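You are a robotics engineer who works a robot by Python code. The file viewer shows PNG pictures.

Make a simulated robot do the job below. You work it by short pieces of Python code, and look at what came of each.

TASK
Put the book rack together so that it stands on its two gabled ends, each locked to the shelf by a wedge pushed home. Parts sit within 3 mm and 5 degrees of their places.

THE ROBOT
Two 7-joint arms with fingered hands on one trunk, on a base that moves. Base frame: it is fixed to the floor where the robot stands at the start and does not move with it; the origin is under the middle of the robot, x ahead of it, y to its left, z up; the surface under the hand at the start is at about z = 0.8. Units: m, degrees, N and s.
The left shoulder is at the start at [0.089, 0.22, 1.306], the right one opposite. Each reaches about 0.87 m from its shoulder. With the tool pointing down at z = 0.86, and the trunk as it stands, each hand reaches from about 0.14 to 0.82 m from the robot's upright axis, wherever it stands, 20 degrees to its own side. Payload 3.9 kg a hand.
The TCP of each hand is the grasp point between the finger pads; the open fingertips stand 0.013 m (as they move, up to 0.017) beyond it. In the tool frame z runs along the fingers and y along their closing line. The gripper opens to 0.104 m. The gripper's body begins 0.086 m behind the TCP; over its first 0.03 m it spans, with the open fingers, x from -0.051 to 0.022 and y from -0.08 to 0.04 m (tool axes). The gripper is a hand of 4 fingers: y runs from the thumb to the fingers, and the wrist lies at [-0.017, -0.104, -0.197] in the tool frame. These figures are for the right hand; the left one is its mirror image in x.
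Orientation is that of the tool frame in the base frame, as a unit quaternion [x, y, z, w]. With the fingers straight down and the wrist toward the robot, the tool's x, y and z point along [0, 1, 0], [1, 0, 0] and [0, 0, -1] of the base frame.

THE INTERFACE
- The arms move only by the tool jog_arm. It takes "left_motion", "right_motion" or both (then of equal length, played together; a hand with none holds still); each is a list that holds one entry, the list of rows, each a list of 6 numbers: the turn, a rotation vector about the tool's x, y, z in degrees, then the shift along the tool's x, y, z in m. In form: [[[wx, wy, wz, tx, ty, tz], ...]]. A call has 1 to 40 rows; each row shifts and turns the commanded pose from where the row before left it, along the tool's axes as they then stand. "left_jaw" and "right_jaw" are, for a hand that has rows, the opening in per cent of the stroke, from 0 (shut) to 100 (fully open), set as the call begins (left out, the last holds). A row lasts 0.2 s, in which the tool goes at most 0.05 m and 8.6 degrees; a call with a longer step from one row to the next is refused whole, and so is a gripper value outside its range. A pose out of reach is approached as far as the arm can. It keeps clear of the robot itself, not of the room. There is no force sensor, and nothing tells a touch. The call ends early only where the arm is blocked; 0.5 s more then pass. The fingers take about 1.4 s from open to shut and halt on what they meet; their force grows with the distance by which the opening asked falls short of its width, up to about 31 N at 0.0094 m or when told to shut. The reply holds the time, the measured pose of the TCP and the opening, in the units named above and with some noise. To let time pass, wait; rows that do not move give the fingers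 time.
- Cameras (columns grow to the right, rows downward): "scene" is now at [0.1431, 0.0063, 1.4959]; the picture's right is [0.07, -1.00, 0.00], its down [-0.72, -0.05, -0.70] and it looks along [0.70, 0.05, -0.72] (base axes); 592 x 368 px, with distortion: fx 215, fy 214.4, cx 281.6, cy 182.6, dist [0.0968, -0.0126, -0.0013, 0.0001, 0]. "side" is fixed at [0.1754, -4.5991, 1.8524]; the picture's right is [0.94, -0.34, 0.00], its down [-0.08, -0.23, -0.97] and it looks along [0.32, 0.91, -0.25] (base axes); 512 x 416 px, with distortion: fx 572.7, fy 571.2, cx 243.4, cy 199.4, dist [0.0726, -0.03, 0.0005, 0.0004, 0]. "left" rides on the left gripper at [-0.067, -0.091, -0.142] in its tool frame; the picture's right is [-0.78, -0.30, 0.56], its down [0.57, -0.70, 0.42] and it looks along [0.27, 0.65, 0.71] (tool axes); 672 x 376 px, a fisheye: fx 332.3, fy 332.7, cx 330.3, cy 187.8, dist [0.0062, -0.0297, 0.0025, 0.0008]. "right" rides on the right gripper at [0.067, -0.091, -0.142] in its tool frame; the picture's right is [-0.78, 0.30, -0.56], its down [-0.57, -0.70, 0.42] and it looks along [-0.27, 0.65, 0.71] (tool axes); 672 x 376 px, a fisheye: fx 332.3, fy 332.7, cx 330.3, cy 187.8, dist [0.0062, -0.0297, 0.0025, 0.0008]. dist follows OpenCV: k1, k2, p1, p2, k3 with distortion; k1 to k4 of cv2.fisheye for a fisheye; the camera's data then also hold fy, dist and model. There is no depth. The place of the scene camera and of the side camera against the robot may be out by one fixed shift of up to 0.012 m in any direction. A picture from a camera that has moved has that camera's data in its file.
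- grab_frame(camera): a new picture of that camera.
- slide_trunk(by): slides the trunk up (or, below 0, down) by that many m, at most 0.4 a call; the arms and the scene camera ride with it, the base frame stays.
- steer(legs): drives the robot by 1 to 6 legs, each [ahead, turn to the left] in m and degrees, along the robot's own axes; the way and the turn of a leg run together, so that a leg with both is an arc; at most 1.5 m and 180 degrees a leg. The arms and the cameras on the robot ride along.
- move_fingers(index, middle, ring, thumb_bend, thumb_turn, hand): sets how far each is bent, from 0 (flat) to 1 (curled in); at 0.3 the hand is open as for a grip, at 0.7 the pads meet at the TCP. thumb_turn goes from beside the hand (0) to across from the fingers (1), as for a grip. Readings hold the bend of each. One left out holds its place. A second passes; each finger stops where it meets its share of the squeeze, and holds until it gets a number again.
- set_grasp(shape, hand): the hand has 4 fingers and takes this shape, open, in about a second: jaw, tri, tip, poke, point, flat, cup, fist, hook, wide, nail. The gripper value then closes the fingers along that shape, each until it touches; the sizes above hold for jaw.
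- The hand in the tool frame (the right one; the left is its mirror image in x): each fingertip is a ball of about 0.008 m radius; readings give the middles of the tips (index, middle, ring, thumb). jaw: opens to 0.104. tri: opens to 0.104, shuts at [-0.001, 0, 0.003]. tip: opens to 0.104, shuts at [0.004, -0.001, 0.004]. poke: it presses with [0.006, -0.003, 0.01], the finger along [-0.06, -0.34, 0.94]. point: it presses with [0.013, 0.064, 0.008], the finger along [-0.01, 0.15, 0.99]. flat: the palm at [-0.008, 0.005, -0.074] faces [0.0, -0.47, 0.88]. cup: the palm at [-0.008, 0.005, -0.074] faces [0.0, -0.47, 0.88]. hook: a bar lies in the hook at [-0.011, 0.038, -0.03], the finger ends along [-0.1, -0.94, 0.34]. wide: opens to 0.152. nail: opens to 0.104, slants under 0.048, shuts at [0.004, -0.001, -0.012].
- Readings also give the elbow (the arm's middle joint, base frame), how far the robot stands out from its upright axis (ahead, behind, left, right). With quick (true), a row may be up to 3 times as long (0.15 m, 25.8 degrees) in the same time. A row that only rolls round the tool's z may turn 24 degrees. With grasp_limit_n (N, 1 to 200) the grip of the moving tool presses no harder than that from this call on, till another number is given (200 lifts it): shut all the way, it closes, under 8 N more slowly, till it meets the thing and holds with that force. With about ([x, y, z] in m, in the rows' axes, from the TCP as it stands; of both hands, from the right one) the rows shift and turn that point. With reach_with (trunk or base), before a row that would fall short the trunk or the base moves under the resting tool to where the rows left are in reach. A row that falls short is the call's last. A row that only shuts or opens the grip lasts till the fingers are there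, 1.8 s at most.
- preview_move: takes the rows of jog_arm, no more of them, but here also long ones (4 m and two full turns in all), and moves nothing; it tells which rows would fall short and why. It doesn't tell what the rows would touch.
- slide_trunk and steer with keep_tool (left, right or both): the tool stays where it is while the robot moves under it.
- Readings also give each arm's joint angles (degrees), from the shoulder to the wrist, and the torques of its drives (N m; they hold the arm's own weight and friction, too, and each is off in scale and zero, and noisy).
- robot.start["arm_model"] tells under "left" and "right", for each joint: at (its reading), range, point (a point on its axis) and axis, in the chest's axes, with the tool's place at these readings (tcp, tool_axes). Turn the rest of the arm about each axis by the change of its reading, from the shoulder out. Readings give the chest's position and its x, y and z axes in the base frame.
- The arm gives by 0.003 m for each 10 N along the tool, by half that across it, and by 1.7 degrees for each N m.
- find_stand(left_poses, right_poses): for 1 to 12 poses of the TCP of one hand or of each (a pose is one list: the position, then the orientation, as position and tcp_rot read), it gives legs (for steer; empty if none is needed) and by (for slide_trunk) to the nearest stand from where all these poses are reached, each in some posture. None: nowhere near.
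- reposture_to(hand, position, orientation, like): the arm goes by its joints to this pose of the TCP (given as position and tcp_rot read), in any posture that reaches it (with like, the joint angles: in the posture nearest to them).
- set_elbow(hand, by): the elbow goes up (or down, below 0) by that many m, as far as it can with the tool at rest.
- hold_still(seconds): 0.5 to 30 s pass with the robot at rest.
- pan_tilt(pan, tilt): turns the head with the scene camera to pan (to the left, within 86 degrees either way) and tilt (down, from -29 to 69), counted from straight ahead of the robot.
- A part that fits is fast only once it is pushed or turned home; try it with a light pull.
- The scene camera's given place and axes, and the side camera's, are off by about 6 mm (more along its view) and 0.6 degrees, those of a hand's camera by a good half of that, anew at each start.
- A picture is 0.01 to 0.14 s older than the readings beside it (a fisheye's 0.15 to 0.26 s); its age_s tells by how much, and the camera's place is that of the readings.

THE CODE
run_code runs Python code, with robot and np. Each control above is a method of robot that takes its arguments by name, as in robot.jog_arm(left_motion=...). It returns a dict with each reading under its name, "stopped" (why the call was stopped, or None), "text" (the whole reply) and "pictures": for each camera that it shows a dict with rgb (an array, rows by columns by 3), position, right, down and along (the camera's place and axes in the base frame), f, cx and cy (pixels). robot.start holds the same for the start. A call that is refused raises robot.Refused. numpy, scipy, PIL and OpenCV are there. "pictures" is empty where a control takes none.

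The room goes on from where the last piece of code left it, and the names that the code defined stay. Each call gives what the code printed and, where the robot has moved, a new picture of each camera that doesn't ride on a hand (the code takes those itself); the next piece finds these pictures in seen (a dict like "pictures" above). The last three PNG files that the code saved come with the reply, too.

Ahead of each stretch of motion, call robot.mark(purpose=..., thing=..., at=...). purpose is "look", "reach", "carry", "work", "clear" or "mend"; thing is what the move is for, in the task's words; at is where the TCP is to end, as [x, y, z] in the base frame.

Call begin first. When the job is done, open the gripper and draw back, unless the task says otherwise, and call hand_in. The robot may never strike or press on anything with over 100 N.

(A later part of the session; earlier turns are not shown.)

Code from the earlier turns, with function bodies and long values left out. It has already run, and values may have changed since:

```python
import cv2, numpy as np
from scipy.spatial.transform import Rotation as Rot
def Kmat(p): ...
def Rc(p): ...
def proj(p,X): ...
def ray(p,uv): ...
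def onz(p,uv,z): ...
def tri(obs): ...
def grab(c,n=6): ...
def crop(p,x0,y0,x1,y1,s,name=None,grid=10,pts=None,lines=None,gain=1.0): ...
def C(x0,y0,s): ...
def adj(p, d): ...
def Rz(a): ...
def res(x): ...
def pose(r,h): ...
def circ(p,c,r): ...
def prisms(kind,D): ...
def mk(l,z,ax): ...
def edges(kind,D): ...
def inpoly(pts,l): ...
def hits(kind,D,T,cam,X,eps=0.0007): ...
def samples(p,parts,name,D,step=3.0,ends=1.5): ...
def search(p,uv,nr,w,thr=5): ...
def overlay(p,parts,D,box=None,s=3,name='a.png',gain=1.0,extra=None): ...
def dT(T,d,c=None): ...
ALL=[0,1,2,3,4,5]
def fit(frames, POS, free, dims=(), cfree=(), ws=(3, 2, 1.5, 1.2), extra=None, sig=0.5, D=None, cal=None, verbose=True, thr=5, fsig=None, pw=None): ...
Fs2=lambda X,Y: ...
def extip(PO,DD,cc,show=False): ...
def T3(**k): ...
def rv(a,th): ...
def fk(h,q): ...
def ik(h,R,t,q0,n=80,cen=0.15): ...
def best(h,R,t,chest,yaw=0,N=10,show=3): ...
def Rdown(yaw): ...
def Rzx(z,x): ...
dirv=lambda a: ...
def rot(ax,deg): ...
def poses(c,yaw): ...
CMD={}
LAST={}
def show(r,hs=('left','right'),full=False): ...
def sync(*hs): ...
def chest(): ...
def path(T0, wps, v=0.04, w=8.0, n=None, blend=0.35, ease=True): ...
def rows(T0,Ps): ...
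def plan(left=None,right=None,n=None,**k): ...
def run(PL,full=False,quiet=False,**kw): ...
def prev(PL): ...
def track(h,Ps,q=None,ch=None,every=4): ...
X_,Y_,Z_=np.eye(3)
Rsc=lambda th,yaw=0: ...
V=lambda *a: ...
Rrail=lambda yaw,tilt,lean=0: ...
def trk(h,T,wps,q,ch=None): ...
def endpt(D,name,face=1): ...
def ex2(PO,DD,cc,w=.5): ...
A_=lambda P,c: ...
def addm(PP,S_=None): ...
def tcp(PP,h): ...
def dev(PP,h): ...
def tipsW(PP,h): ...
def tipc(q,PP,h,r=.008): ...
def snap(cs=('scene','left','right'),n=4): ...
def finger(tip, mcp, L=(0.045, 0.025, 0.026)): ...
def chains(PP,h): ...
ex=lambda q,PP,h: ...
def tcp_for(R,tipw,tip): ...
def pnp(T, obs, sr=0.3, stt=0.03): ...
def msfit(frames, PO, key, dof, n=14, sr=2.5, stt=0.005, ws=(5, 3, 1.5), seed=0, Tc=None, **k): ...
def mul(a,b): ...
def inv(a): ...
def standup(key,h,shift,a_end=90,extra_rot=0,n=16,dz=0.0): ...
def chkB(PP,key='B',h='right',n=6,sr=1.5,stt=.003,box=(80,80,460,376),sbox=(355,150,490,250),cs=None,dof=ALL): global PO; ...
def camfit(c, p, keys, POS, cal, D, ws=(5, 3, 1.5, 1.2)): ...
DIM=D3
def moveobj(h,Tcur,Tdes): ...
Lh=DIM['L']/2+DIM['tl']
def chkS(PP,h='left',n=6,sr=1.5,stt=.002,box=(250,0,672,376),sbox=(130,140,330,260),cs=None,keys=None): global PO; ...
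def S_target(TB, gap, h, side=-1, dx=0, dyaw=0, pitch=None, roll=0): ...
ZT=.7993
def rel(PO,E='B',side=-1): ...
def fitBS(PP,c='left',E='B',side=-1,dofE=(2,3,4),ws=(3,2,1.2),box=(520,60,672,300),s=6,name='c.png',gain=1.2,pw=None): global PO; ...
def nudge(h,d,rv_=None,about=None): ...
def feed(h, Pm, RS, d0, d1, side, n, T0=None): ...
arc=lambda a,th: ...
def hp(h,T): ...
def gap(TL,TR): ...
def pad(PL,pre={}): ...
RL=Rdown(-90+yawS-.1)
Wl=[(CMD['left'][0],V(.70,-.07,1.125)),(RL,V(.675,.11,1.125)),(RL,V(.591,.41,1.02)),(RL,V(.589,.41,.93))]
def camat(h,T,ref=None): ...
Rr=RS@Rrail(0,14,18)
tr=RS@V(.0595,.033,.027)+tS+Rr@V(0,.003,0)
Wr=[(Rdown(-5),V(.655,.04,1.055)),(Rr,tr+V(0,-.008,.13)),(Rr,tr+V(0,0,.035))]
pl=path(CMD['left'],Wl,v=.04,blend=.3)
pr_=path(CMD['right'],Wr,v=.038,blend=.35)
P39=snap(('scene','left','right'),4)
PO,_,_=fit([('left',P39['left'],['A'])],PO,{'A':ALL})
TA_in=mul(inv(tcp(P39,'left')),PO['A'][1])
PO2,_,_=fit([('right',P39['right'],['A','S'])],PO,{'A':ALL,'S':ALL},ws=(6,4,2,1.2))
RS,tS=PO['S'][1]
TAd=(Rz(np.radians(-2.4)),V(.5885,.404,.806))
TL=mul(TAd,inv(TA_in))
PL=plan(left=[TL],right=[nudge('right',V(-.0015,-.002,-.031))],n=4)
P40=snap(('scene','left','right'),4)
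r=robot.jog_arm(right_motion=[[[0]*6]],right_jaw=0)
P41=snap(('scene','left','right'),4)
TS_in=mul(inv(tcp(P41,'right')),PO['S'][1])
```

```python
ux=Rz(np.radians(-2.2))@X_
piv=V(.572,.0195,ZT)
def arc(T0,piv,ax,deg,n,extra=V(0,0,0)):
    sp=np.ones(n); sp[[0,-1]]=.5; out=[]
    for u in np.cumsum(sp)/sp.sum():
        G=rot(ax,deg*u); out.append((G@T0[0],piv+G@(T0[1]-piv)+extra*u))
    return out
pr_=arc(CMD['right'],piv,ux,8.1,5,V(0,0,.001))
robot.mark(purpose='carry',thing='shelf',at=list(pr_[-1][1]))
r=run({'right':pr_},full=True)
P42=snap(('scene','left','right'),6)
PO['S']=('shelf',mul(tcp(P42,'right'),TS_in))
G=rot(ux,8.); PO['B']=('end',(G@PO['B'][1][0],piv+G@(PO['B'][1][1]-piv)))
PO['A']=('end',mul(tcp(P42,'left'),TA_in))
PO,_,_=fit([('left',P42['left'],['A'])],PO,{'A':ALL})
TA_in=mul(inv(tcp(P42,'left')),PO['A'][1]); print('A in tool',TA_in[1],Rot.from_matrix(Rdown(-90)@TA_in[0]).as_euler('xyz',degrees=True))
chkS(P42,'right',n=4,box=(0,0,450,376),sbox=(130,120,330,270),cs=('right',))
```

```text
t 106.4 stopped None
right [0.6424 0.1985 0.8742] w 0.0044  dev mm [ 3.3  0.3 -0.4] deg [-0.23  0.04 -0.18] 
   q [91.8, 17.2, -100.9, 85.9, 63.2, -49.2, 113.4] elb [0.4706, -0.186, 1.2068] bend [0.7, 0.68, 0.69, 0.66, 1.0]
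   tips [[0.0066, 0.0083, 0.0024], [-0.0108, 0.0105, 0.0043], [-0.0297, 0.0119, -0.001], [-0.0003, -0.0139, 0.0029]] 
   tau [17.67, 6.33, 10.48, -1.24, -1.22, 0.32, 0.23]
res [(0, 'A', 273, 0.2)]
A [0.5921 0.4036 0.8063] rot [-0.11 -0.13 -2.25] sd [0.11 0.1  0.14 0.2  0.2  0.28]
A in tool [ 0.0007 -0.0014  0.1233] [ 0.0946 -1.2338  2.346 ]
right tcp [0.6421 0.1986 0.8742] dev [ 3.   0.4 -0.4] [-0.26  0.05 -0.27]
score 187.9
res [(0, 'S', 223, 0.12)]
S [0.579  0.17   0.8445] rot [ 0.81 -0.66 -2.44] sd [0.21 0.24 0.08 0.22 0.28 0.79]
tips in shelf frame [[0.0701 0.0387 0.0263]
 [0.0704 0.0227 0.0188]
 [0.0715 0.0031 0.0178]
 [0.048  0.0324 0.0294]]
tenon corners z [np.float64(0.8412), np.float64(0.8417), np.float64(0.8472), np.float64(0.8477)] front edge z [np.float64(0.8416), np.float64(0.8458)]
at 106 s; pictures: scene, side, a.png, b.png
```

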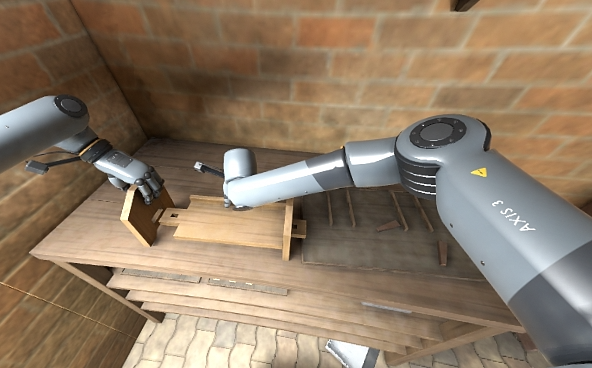

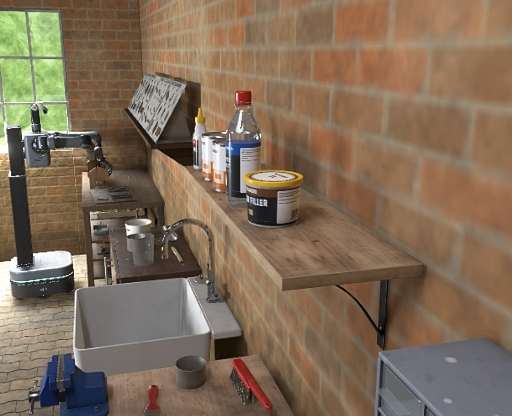

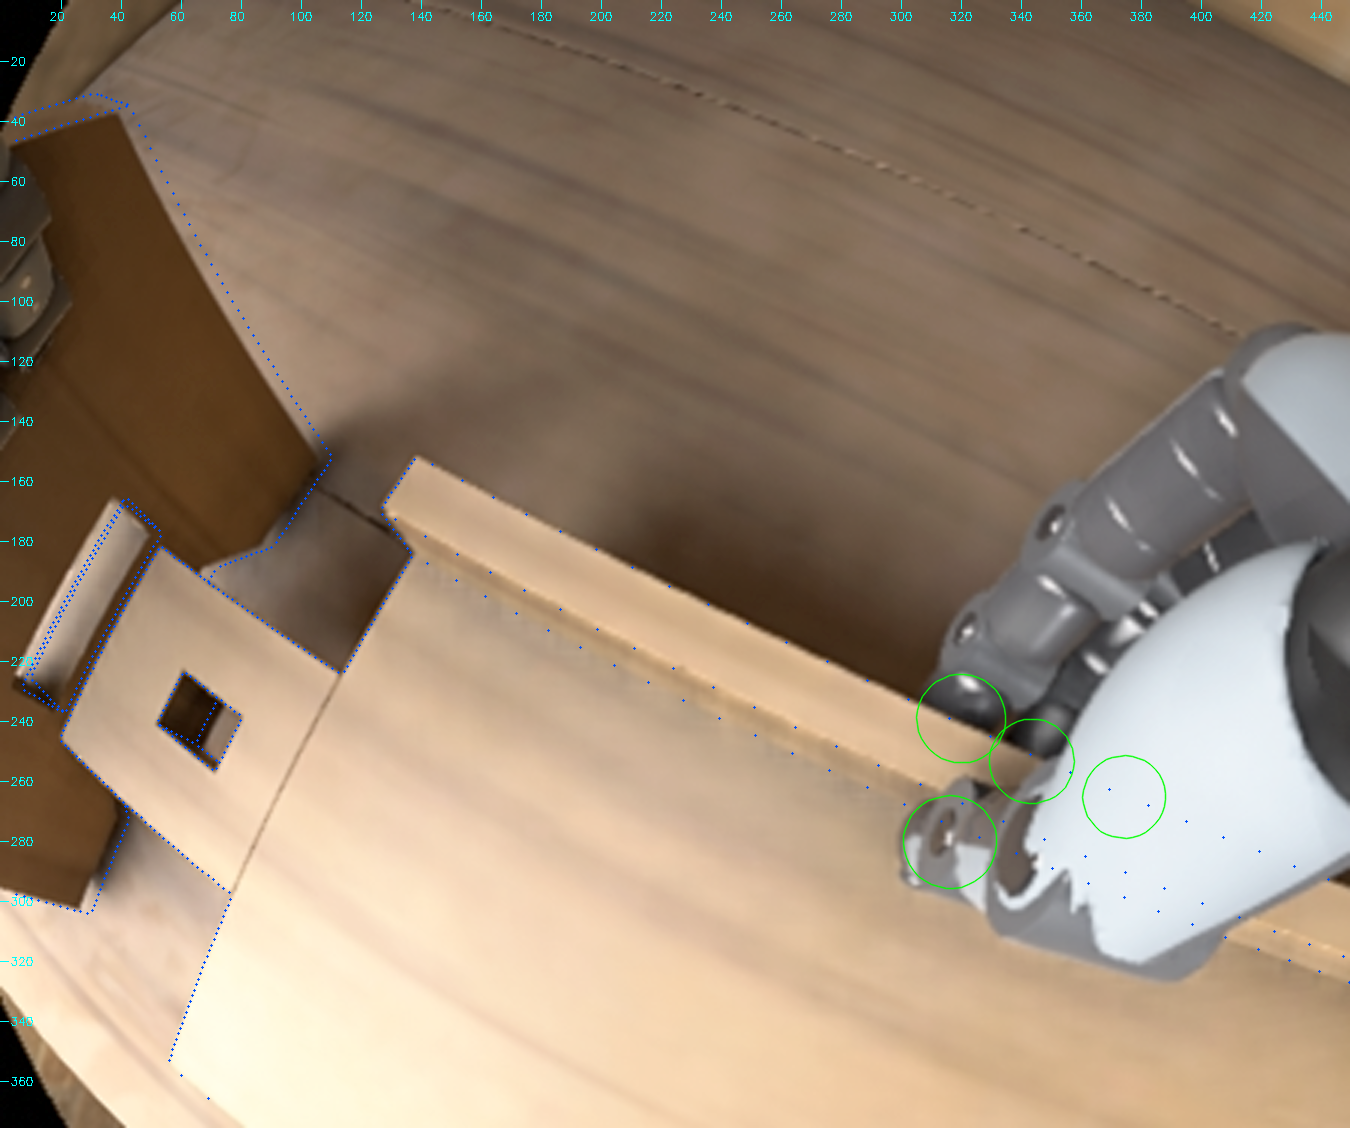

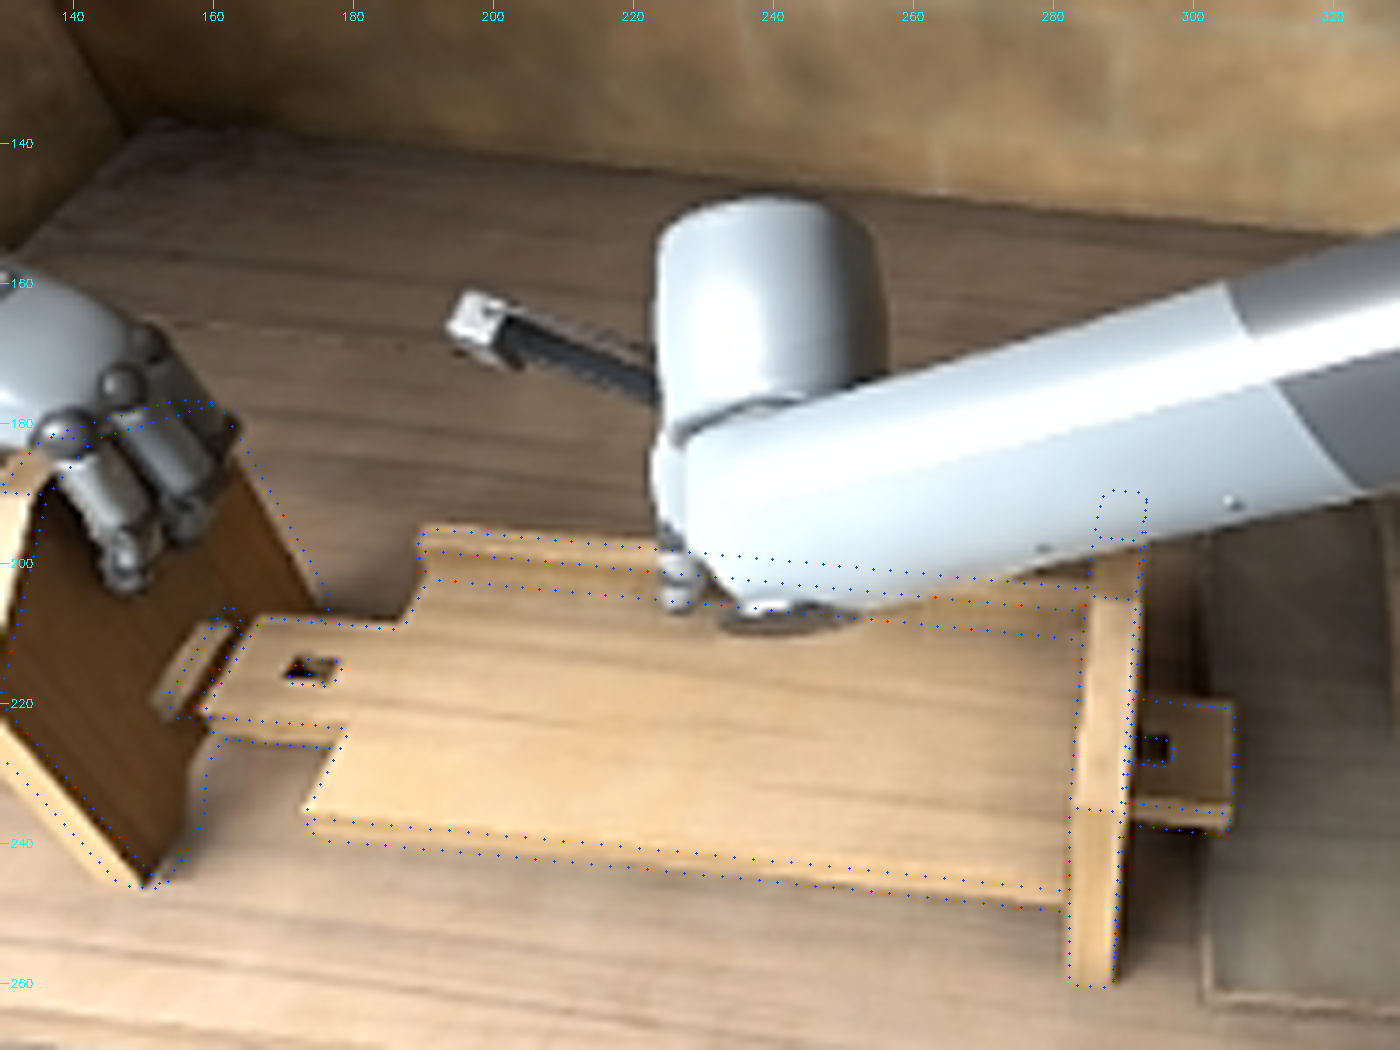

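```python
PO,_,_=fit([('right',P42['right'],['A'])],PO,{'A':[3,4,5]},ws=(6,4,2))
fitBS(P42,'right','A',1,dofE=ALL,ws=(3,2,1.2),box=(0,20,160,320),s=4,name='a.png',gain=1.4)
crop(P42['right'],0,150,100,270,9,'b.png',gain=1.5)
PO3,_,_=fit([('scene',P42['scene'],['A','S','B'])],PO,{'A':ALL,'S':ALL,'B':ALL},ws=(2,1.5,1.2)); rel(PO3,'A',1)
```

```text
res [(0, 'A', 185, 0.24)]
A [0.5905 0.4087 0.8053] rot [-0.11 -0.13 -2.25] sd [0.13 0.29 0.28]
res [(0, 'A', 172, 0.14), (0, 'S', 221, 0.11)]
A [0.5903 0.4088 0.8054] rot [ 0.19  0.08 -2.31] sd [0.32 0.21 0.27 0.18 0.33 0.45]
S [0.579  0.17   0.8445] rot [ 0.79 -0.66 -2.44] sd [0.2  0.24 0.07 0.21 0.27 0.72]
tip: dx -1.4  gap(lo-,lo+,hi-,hi+) [18.7 18.8 18.9 19. ] floor [-3.2 -2.5] roof [4.8 4.1] rel rot [ 0.6  -0.75 -0.13]
res [(0, 'A', 82, 0.07), (0, 'S', 193, 0.15), (0, 'B', 61, 0.1)]
A [0.5912 0.4101 0.8071] rot [ 0.55  0.03 -1.89] sd [0.68 0.73 0.78 3.61 3.85 6.06]
S [0.5801 0.1702 0.8468] rot [ 0.88 -0.92 -2.3 ] sd [1.   0.93 0.62 1.91 1.14 2.78]
B [0.5762 0.0108 0.7926] rot [ 0.52  0.34 -2.21] sd [ 0.39  1.48  0.51  5.22  0.87 10.99]
tip: dx -1.9  gap(lo-,lo+,hi-,hi+) [19.4 19.7 19.5 19.8] floor [-2.1 -1.2] roof [3.7 2.8] rel rot [ 0.32 -0.95 -0.4 ]
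at 106 s; pictures: a.png, b.png
```

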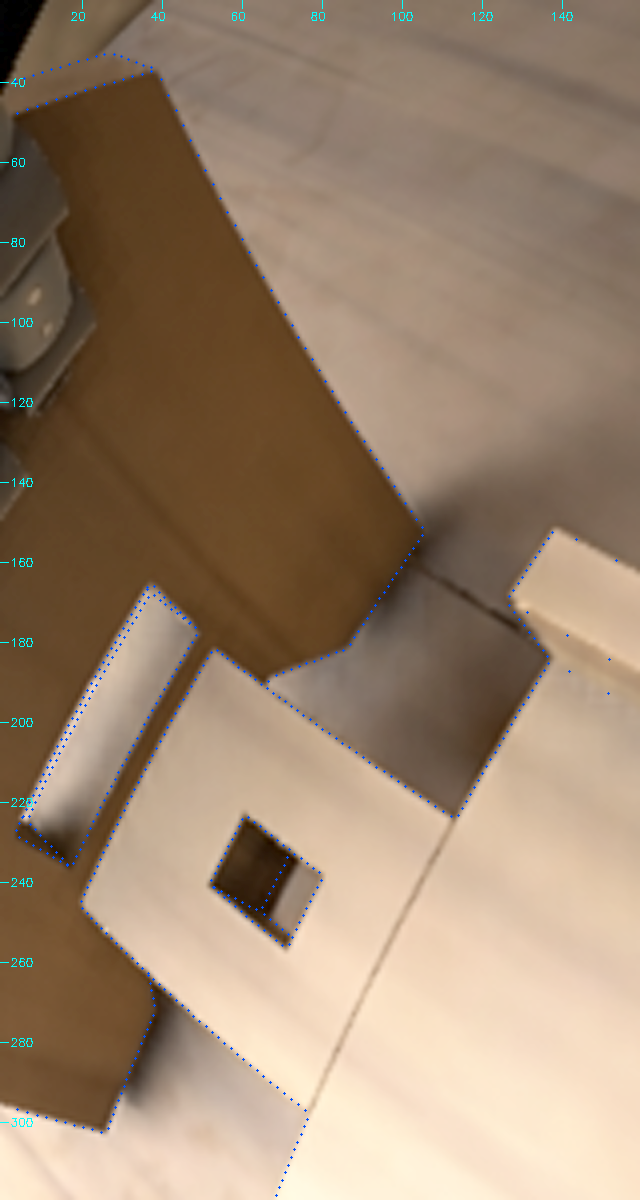

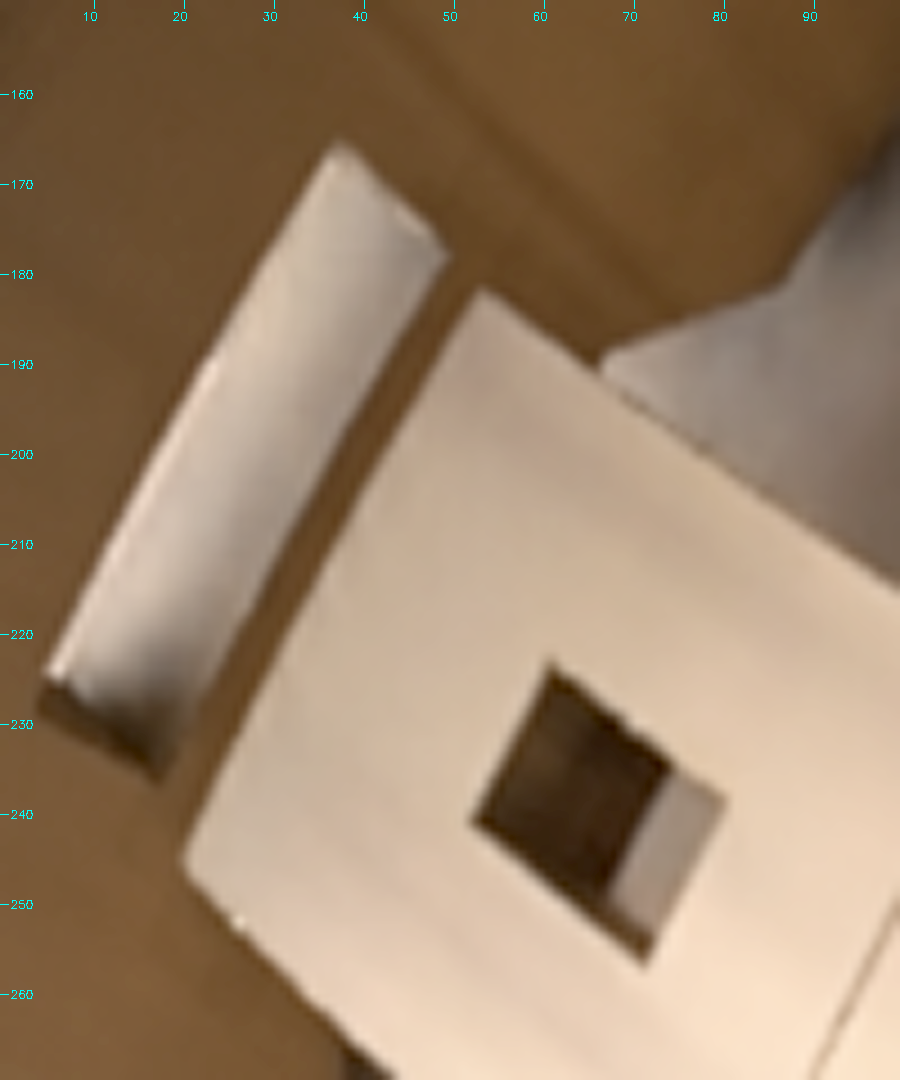

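```python
def A_target(gap,dz=0,dx=0):
    RS,tS=PO['S'][1]; zc=(DIM['m0']+DIM['m1'])/2
    return RS,RS@V(dx,Lh+gap+DIM['ET']/2,DIM['T']/2-zc+dz)+tS
Td=A_target(.004,dz=.0004)
TL=moveobj('left',PO['A'][1],Td); print(TL[1]-CMD['left'][1],Td[1])
robot.mark(purpose='carry',thing='second gabled end',at=list(TL[1]))
r=run(plan(left=[TL],n=3))
P43=snap(('scene','left','right'),6)
PO['A']=('end',Td)
PO,_,_=fit([('right',P43['right'],['A','S'])],PO,{'A':[3,4,5],'S':[3,4,5]},ws=(4,2))
fitBS(P43,'right','A',1,dofE=ALL,ws=(3,2,1.2),box=(0,20,160,320),s=4,name='a.png',gain=1.4)
crop(P43['right'],0,150,100,270,9,'b.png',gain=1.5)
PO3,_,_=fit([('scene',P43['scene'],['A','S','B'])],PO,{'A':ALL,'S':ALL},ws=(2,1.5,1.2)); rel(PO3,'A',1)
crop(P43['left'],320,230,460,340,8,'c.png',gain=1.5)
```

```text
[-0.0029 -0.0155 -0.0032] [0.589  0.3946 0.8023]
t 108.2 stopped None
left [0.5892 0.389  0.9271] w 0.0099  dev mm [1.7 1.7 0.9] deg [0.04 0.38 0.1 ] 
   q [31.4, 81.2, -30.4, 91.0, 121.1, -84.6, -82.1] elb [0.2676, 0.4978, 1.1677] bend [0.67, 0.68, 0.68, 0.63, 1.0]
res [(0, 'A', 142, 0.21), (0, 'S', 223, 0.15)]
A [0.588  0.3948 0.8026] rot [ 0.79 -0.66 -2.44] sd [0.13 0.24 0.23]
S [0.579  0.1698 0.8447] rot [ 0.79 -0.66 -2.44] sd [0.07 0.21 0.28]
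res [(0, 'A', 141, 0.08), (0, 'S', 214, 0.11)]
A [0.5877 0.3952 0.8021] rot [ 0.65 -0.16 -2.21] sd [0.28 0.2  0.27 0.18 0.31 0.42]
S [0.5787 0.1696 0.8453] rot [ 0.61 -0.59 -2.51] sd [0.25 0.25 0.09 0.26 0.33 0.98]
tip: dx 0.9  gap(lo-,lo+,hi-,hi+) [4.8 5.1 4.8 5.1] floor [0.5 0.9] roof [1.1 0.7] rel rot [-0.04 -0.42 -0.29]
res [(0, 'A', 74, 0.05), (0, 'S', 191, 0.17), (0, 'B', 47, 0.49)]
A [0.5881 0.3946 0.8059] rot [ 1.14 -0.22 -1.76] sd [0.71 0.76 0.77 3.65 3.84 6.51]
S [0.5807 0.17   0.8462] rot [ 0.49 -1.03 -2.6 ] sd [1.   0.94 0.63 1.98 1.2  2.84]
tip: dx 2.6  gap(lo-,lo+,hi-,hi+) [3.3 4.  3.1 3.8] floor [-2.9 -2.2] roof [4.5 3.8] rel rot [-0.66 -0.82 -0.82]
at 108 s; pictures: scene, side, a.png, b.png, c.png
```

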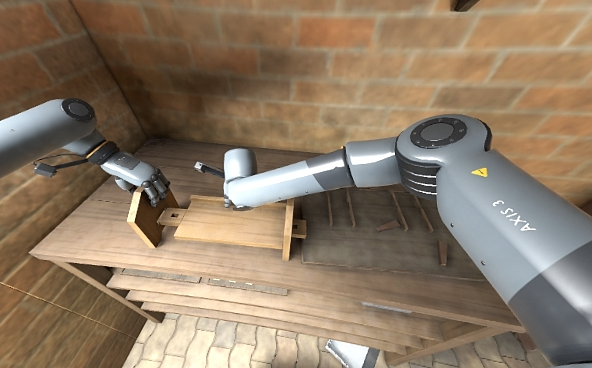

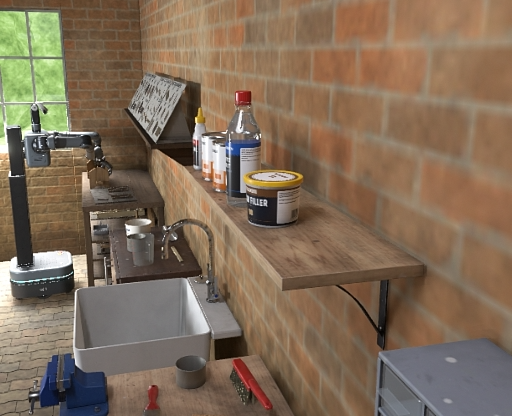

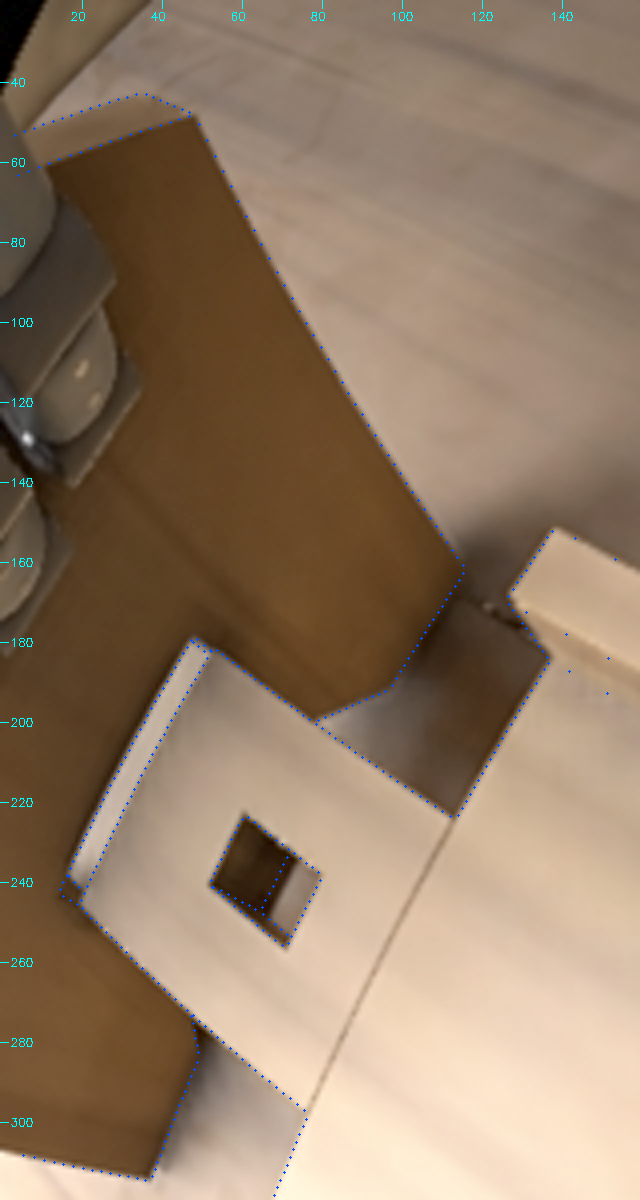

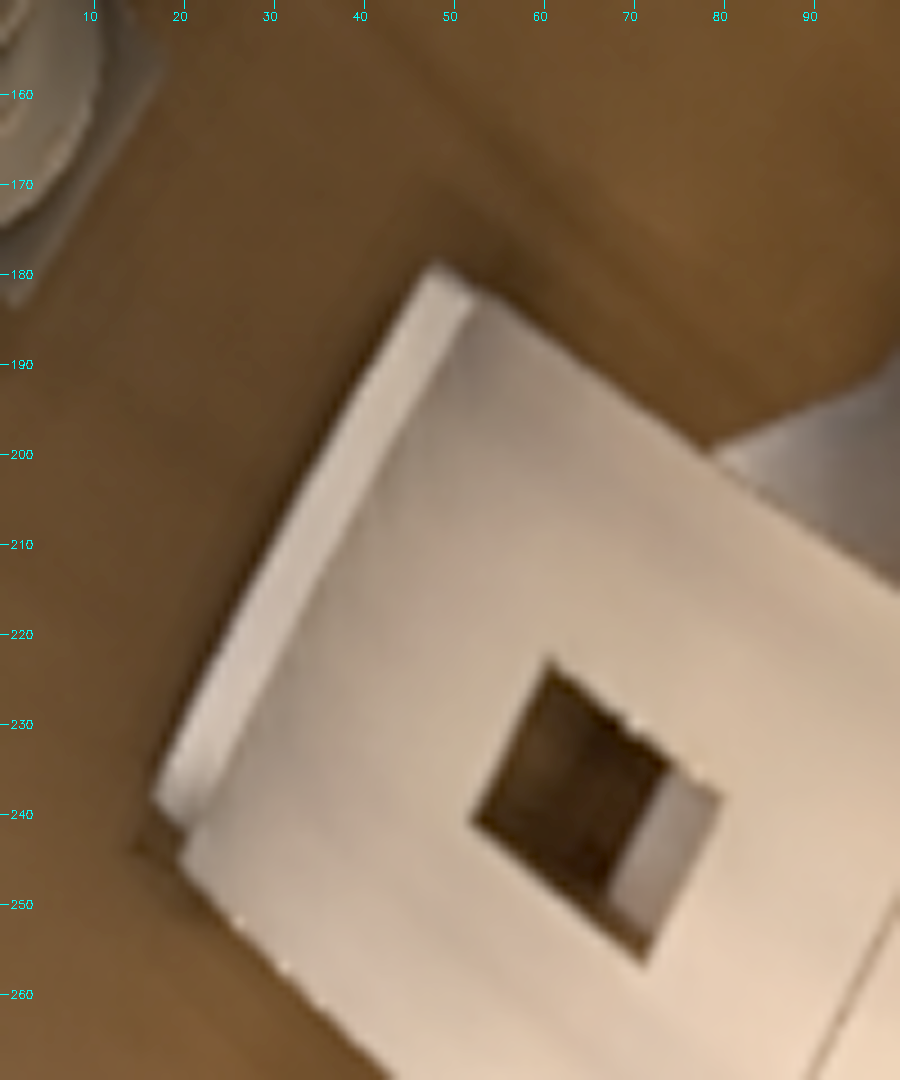

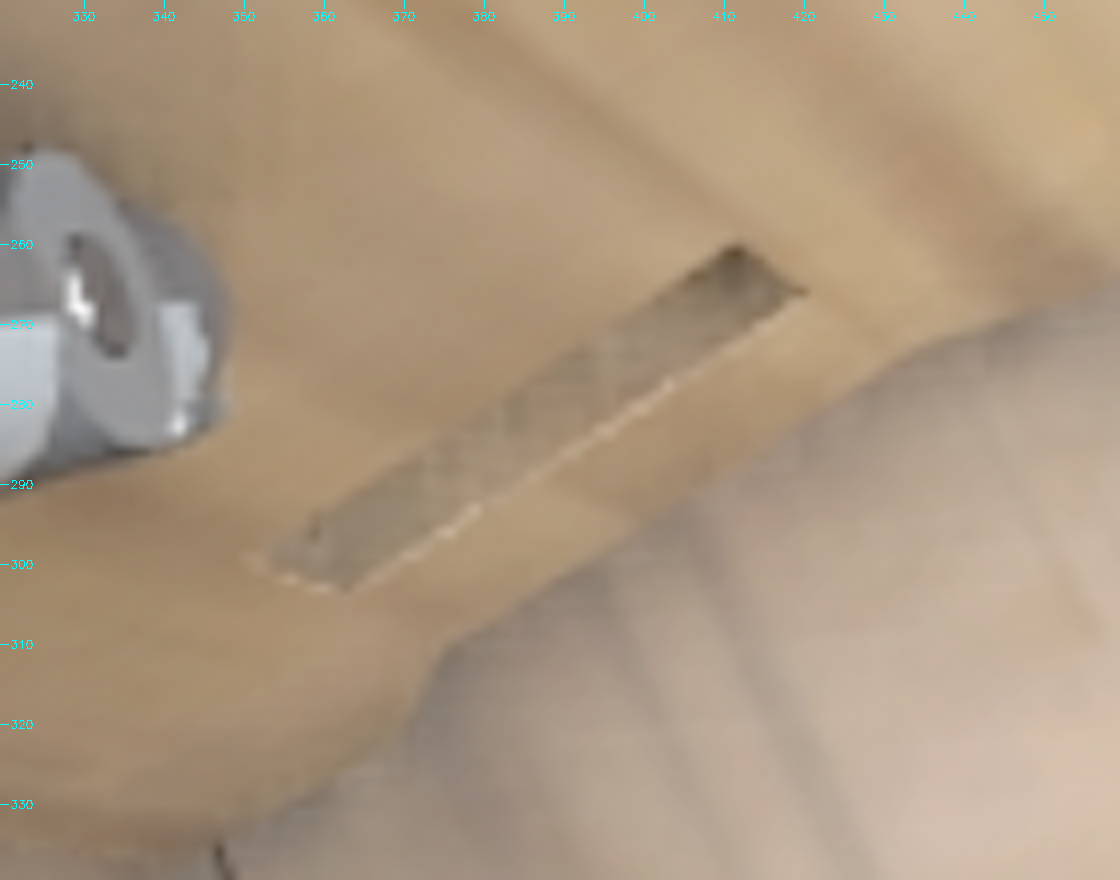

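```python
RS,tS=PO['S'][1]; uy=RS[:,1]; uxs=RS[:,0]
c0=CMD['left']
pl=[(c0[0],c0[1]+uxs*.0008-uy*.002+V(0,0,-.0003)),(c0[0],c0[1]+uxs*.0008-uy*.0055+V(0,0,-.0003)),(c0[0],c0[1]+uxs*.0008-uy*.009+V(0,0,-.0003))]
robot.mark(purpose='work',thing='second gabled end',at=list(c0[1]-uy*.066))
r=run({'left':pl},full=True)
P44=snap(('scene','left','right'),6)
PO['A']=('end',(PO['A'][1][0],PO['A'][1][1]+pl[-1][1]-c0[1]))
PO,_,_=fit([('right',P44['right'],['A','S'])],PO,{'A':[3,4,5],'S':[3,4,5]},ws=(4,2))
fitBS(P44,'right','A',1,dofE=ALL,ws=(3,2,1.2),box=(0,20,160,320),s=4,name='a.png',gain=1.4)
crop(P44['right'],0,150,100,270,9,'b.png',gain=1.5)
def inhandA(PP):
    P_=dict(PO); P_['A']=('end',mul(tcp(PP,'left'),TA_in))
    P_,_,_=fit([('left',PP['left'],['A'])],P_,{'A':ALL},verbose=False)
    T=mul(inv(tcp(PP,'left')),P_['A'][1]); print('A in tool',T[1],Rot.from_matrix(Rdown(-90)@T[0]).as_euler('xyz',degrees=True).round(2)); return T
inhandA(P43); inhandA(P44)
```

```text
t 109.3 stopped None
left [0.5893 0.3781 0.9275] w 0.0098  dev mm [ 1.4 -0.1  1.7] deg [ 0.04  0.27 -0.02] 
   q [31.3, 81.1, -30.4, 92.4, 120.7, -83.7, -80.9] elb [0.2641, 0.497, 1.165] bend [0.67, 0.68, 0.68, 0.63, 1.0]
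   tips [[-0.0079, 0.0108, 0.0037], [0.0108, 0.0111, 0.003], [0.0299, 0.0105, 0.0002], [-0.0001, -0.0168, 0.0023]] 
   tau [12.42, 11.42, 9.12, 1.41, 0.14, -0.23, -0.19]
res [(0, 'A', 139, 0.11), (0, 'S', 199, 0.21)]
A [0.5879 0.3872 0.8032] rot [ 0.65 -0.16 -2.21] sd [0.13 0.24 0.23]
S [0.5784 0.1697 0.8474] rot [ 0.61 -0.59 -2.51] sd [0.08 0.2  0.29]
res [(0, 'A', 140, 0.07), (0, 'S', 194, 0.14)]
A [0.5881 0.3874 0.8037] rot [ 1.17 -0.42 -2.09] sd [0.24 0.2  0.26 0.18 0.27 0.44]
S [0.5786 0.1699 0.847 ] rot [ 0.62 -0.62 -2.44] sd [0.24 0.23 0.06 0.19 0.25 0.65]
tip: dx 0.0  gap(lo-,lo+,hi-,hi+) [-3.6 -3.3 -3.8 -3.5] floor [0.7 0.9] roof [0.9 0.7] rel rot [-0.54 -0.21 -0.34]
A in tool [ 0.0007 -0.0013  0.1234] [ 0.1  -1.22  2.32]
A in tool [ 0.0011 -0.0018  0.1235] [ 0.36 -1.41  2.5 ]
at 109 s; pictures: scene, side, a.png, b.png
```

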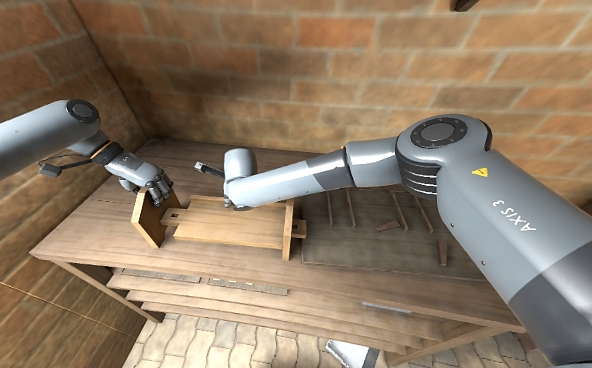

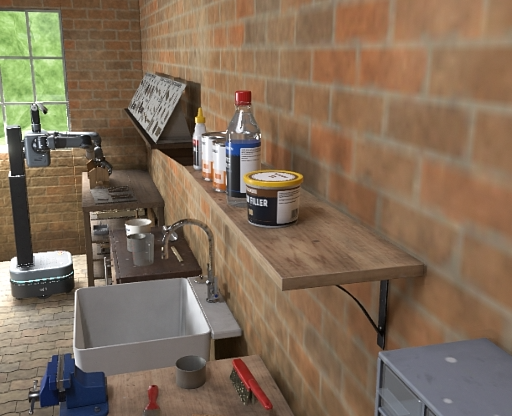

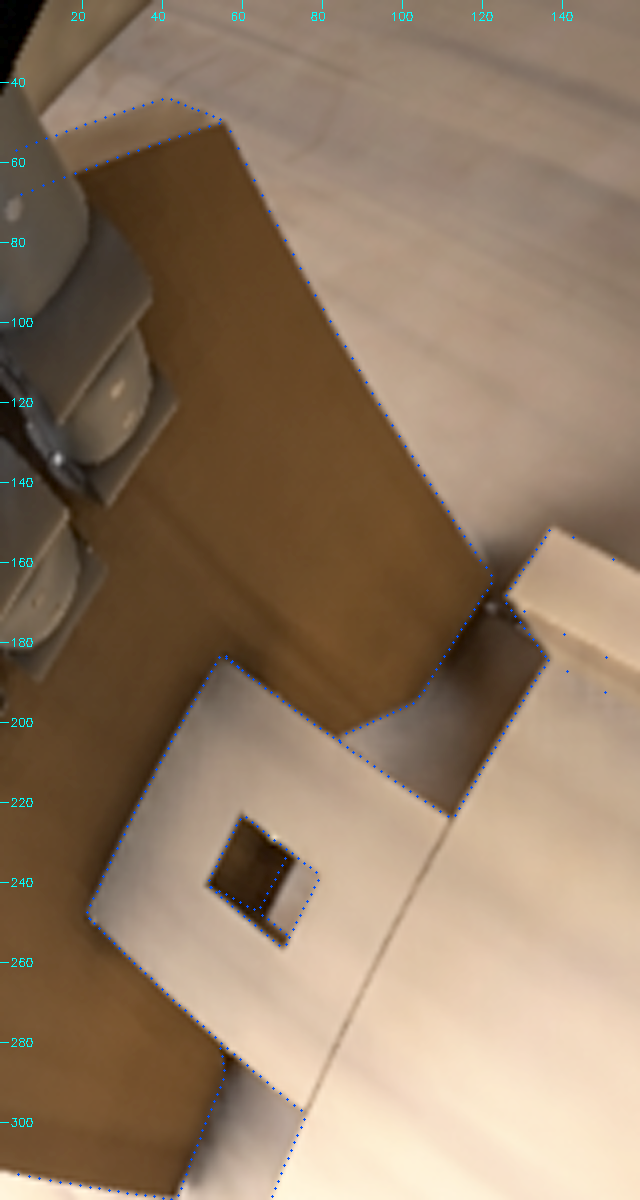

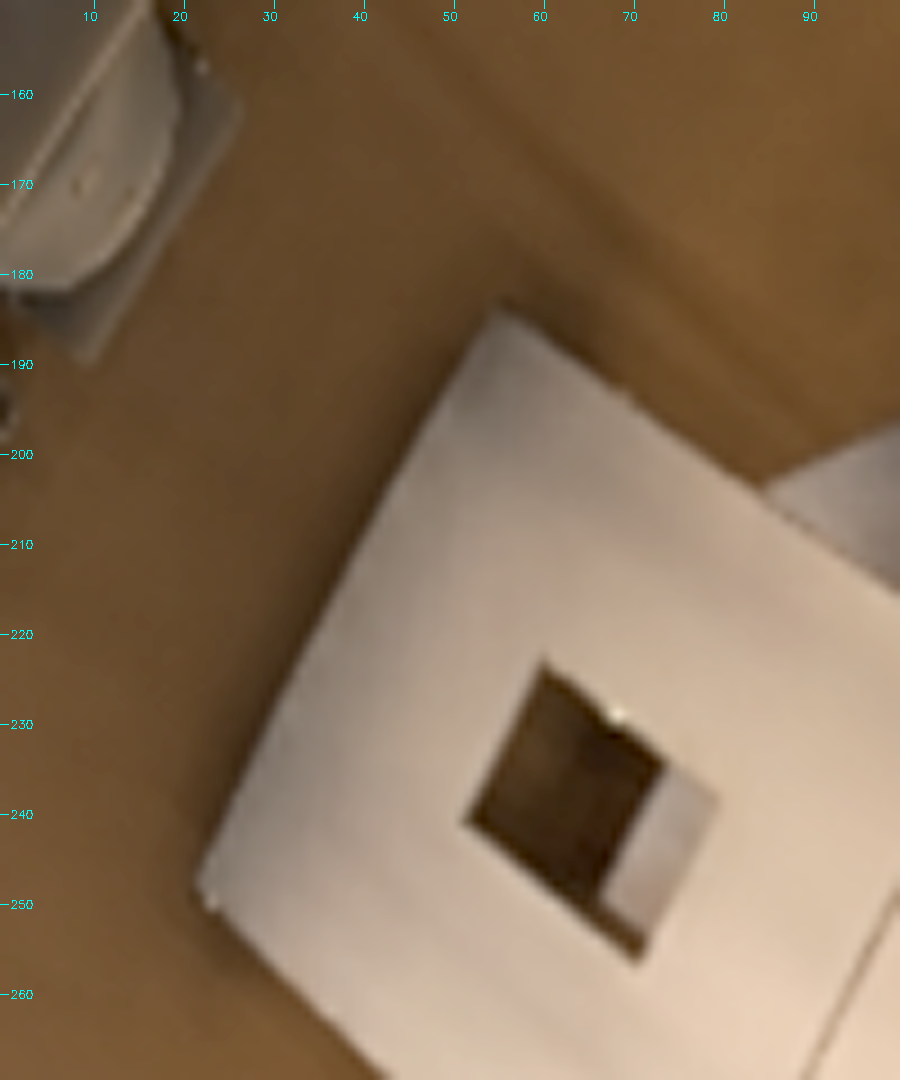

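```python
def slideA(d,n,dz=0):
    global PO
    c0=CMD['left']; T=(c0[0],c0[1]-uy*d+V(0,0,dz))
    r=run(plan(left=[T],n=n),full=True)
    PO['A']=('end',(PO['A'][1][0],PO['A'][1][1]+T[1]-c0[1]))
def lookA():
    global PO
    PP=snap(('scene','left','right'),5)
    PO,_,_=fit([('right',PP['right'],['A','S'])],PO,{'A':[3,4,5],'S':[3,4,5]},ws=(5,3,2),verbose=False)
    fitBS(PP,'right','A',1,dofE=ALL,ws=(3,2,1.2),box=(0,20,260,376),s=3,name='a.png',gain=1.4); inhandA(PP)
    crop(PP['left'],300,200,520,376,5,'b.png',gain=1.3); return PP
slideA(.03,5,dz=.0002); P45=lookA()
```

```text
t 110.8 stopped None
left [0.587  0.3499 0.9265] w 0.0098  dev mm [0.4 1.6 0.8] deg [ 0.02 -0.08  0.1 ] 
   q [31.0, 80.7, -30.4, 97.3, 119.7, -80.8, -76.9] elb [0.27, 0.4955, 1.1658] bend [0.67, 0.68, 0.68, 0.63, 1.0]
   tips [[-0.0079, 0.0108, 0.0037], [0.0108, 0.0111, 0.003], [0.0299, 0.0105, 0.0002], [-0.0001, -0.0168, 0.0023]] 
   tau [12.76, 11.64, 9.37, 1.75, -0.01, 0.08, -0.24]
res [(0, 'A', 107, 0.06), (0, 'S', 164, 0.2)]
A [0.5864 0.3565 0.8031] rot [ 1.1  -0.26 -2.13] sd [0.32 0.23 0.4  0.3  0.45 0.45]
S [0.579  0.17   0.8445] rot [ 1.47 -0.07 -2.23] sd [0.25 0.27 0.07 0.18 0.27 0.57]
tip: dx 0.1  gap(lo-,lo+,hi-,hi+) [-34.5 -34.4 -34.4 -34.3] floor [1.5 1.4] roof [0.1 0.3] rel rot [ 0.37  0.19 -0.1 ]
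A in tool [ 0.0013 -0.0018  0.1234] [ 0.34 -1.46  2.54]
at 111 s; pictures: scene, side, a.png, b.png
```

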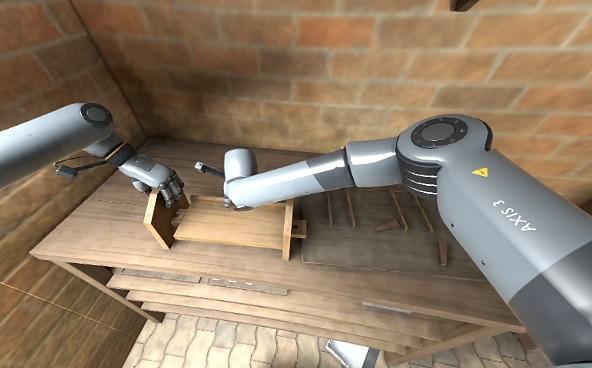

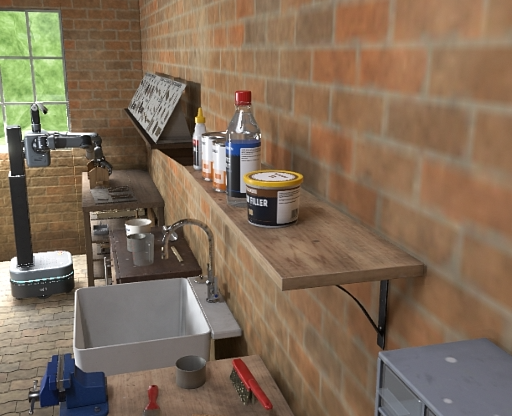

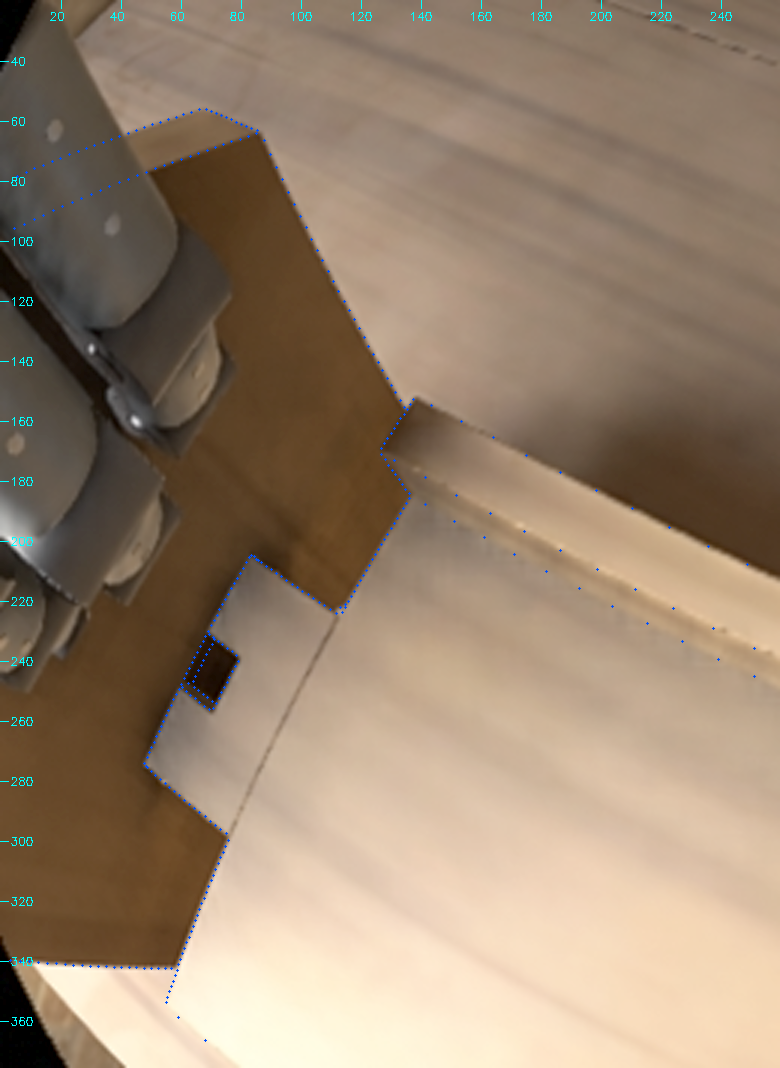

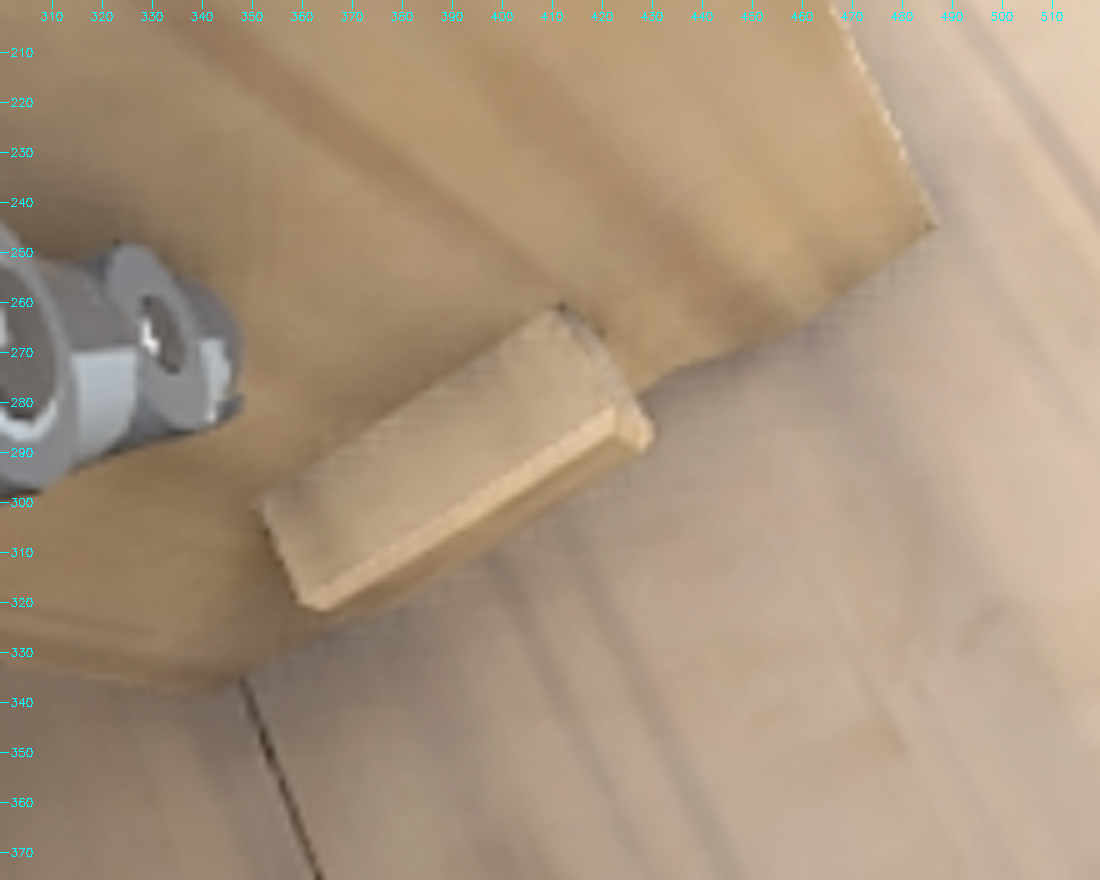

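```python
slideA(.0275,5,dz=.0003); P46=lookA()
print(LAST['right_joint torques'], gap(CMD['left'],CMD['right']))
crop(P46['scene'],130,150,330,270,7,'c.png',gain=1.2)
```

```text
t 112.2 stopped None
left [0.5858 0.3217 0.9264] w 0.0092  dev mm [0.4 0.9 0.7] deg [0.14 0.03 0.1 ] 
   q [31.4, 79.7, -30.8, 101.1, 118.1, -78.8, -72.9] elb [0.2701, 0.4945, 1.1592] bend [0.68, 0.68, 0.69, 0.63, 1.0]
   tips [[-0.0079, 0.0108, 0.0037], [0.0108, 0.0111, 0.003], [0.0299, 0.0105, 0.0002], [-0.0001, -0.0168, 0.0023]] 
   tau [13.63, 9.53, 9.09, 2.27, 0.32, 0.33, -0.07]
res [(0, 'A', 102, 0.09), (0, 'S', 70, 0.17)]
A [0.5858 0.3306 0.8022] rot [ 1.47 -0.32 -1.88] sd [0.23 0.23 0.37 0.33 0.43 0.47]
S [0.5789 0.1744 0.8451] rot [ 1.14 -0.3  -2.33] sd [0.96 0.83 0.24 0.38 5.82 2.48]
tip: dx 0.1  gap(lo-,lo+,hi-,hi+) [-65.2 -64.8 -65.3 -64.9] floor [0.8 0.8] roof [0.8 0.8] rel rot [-0.33  0.   -0.45]
A in tool [-0.0006 -0.0035  0.1232] [ 0.88 -0.82  2.13]
[18.31, 5.67, 10.93, -1.34, -1.3, 0.56, 0.32] 0.0245741480092415
at 112 s; pictures: scene, side, a.png, b.png, c.png
```

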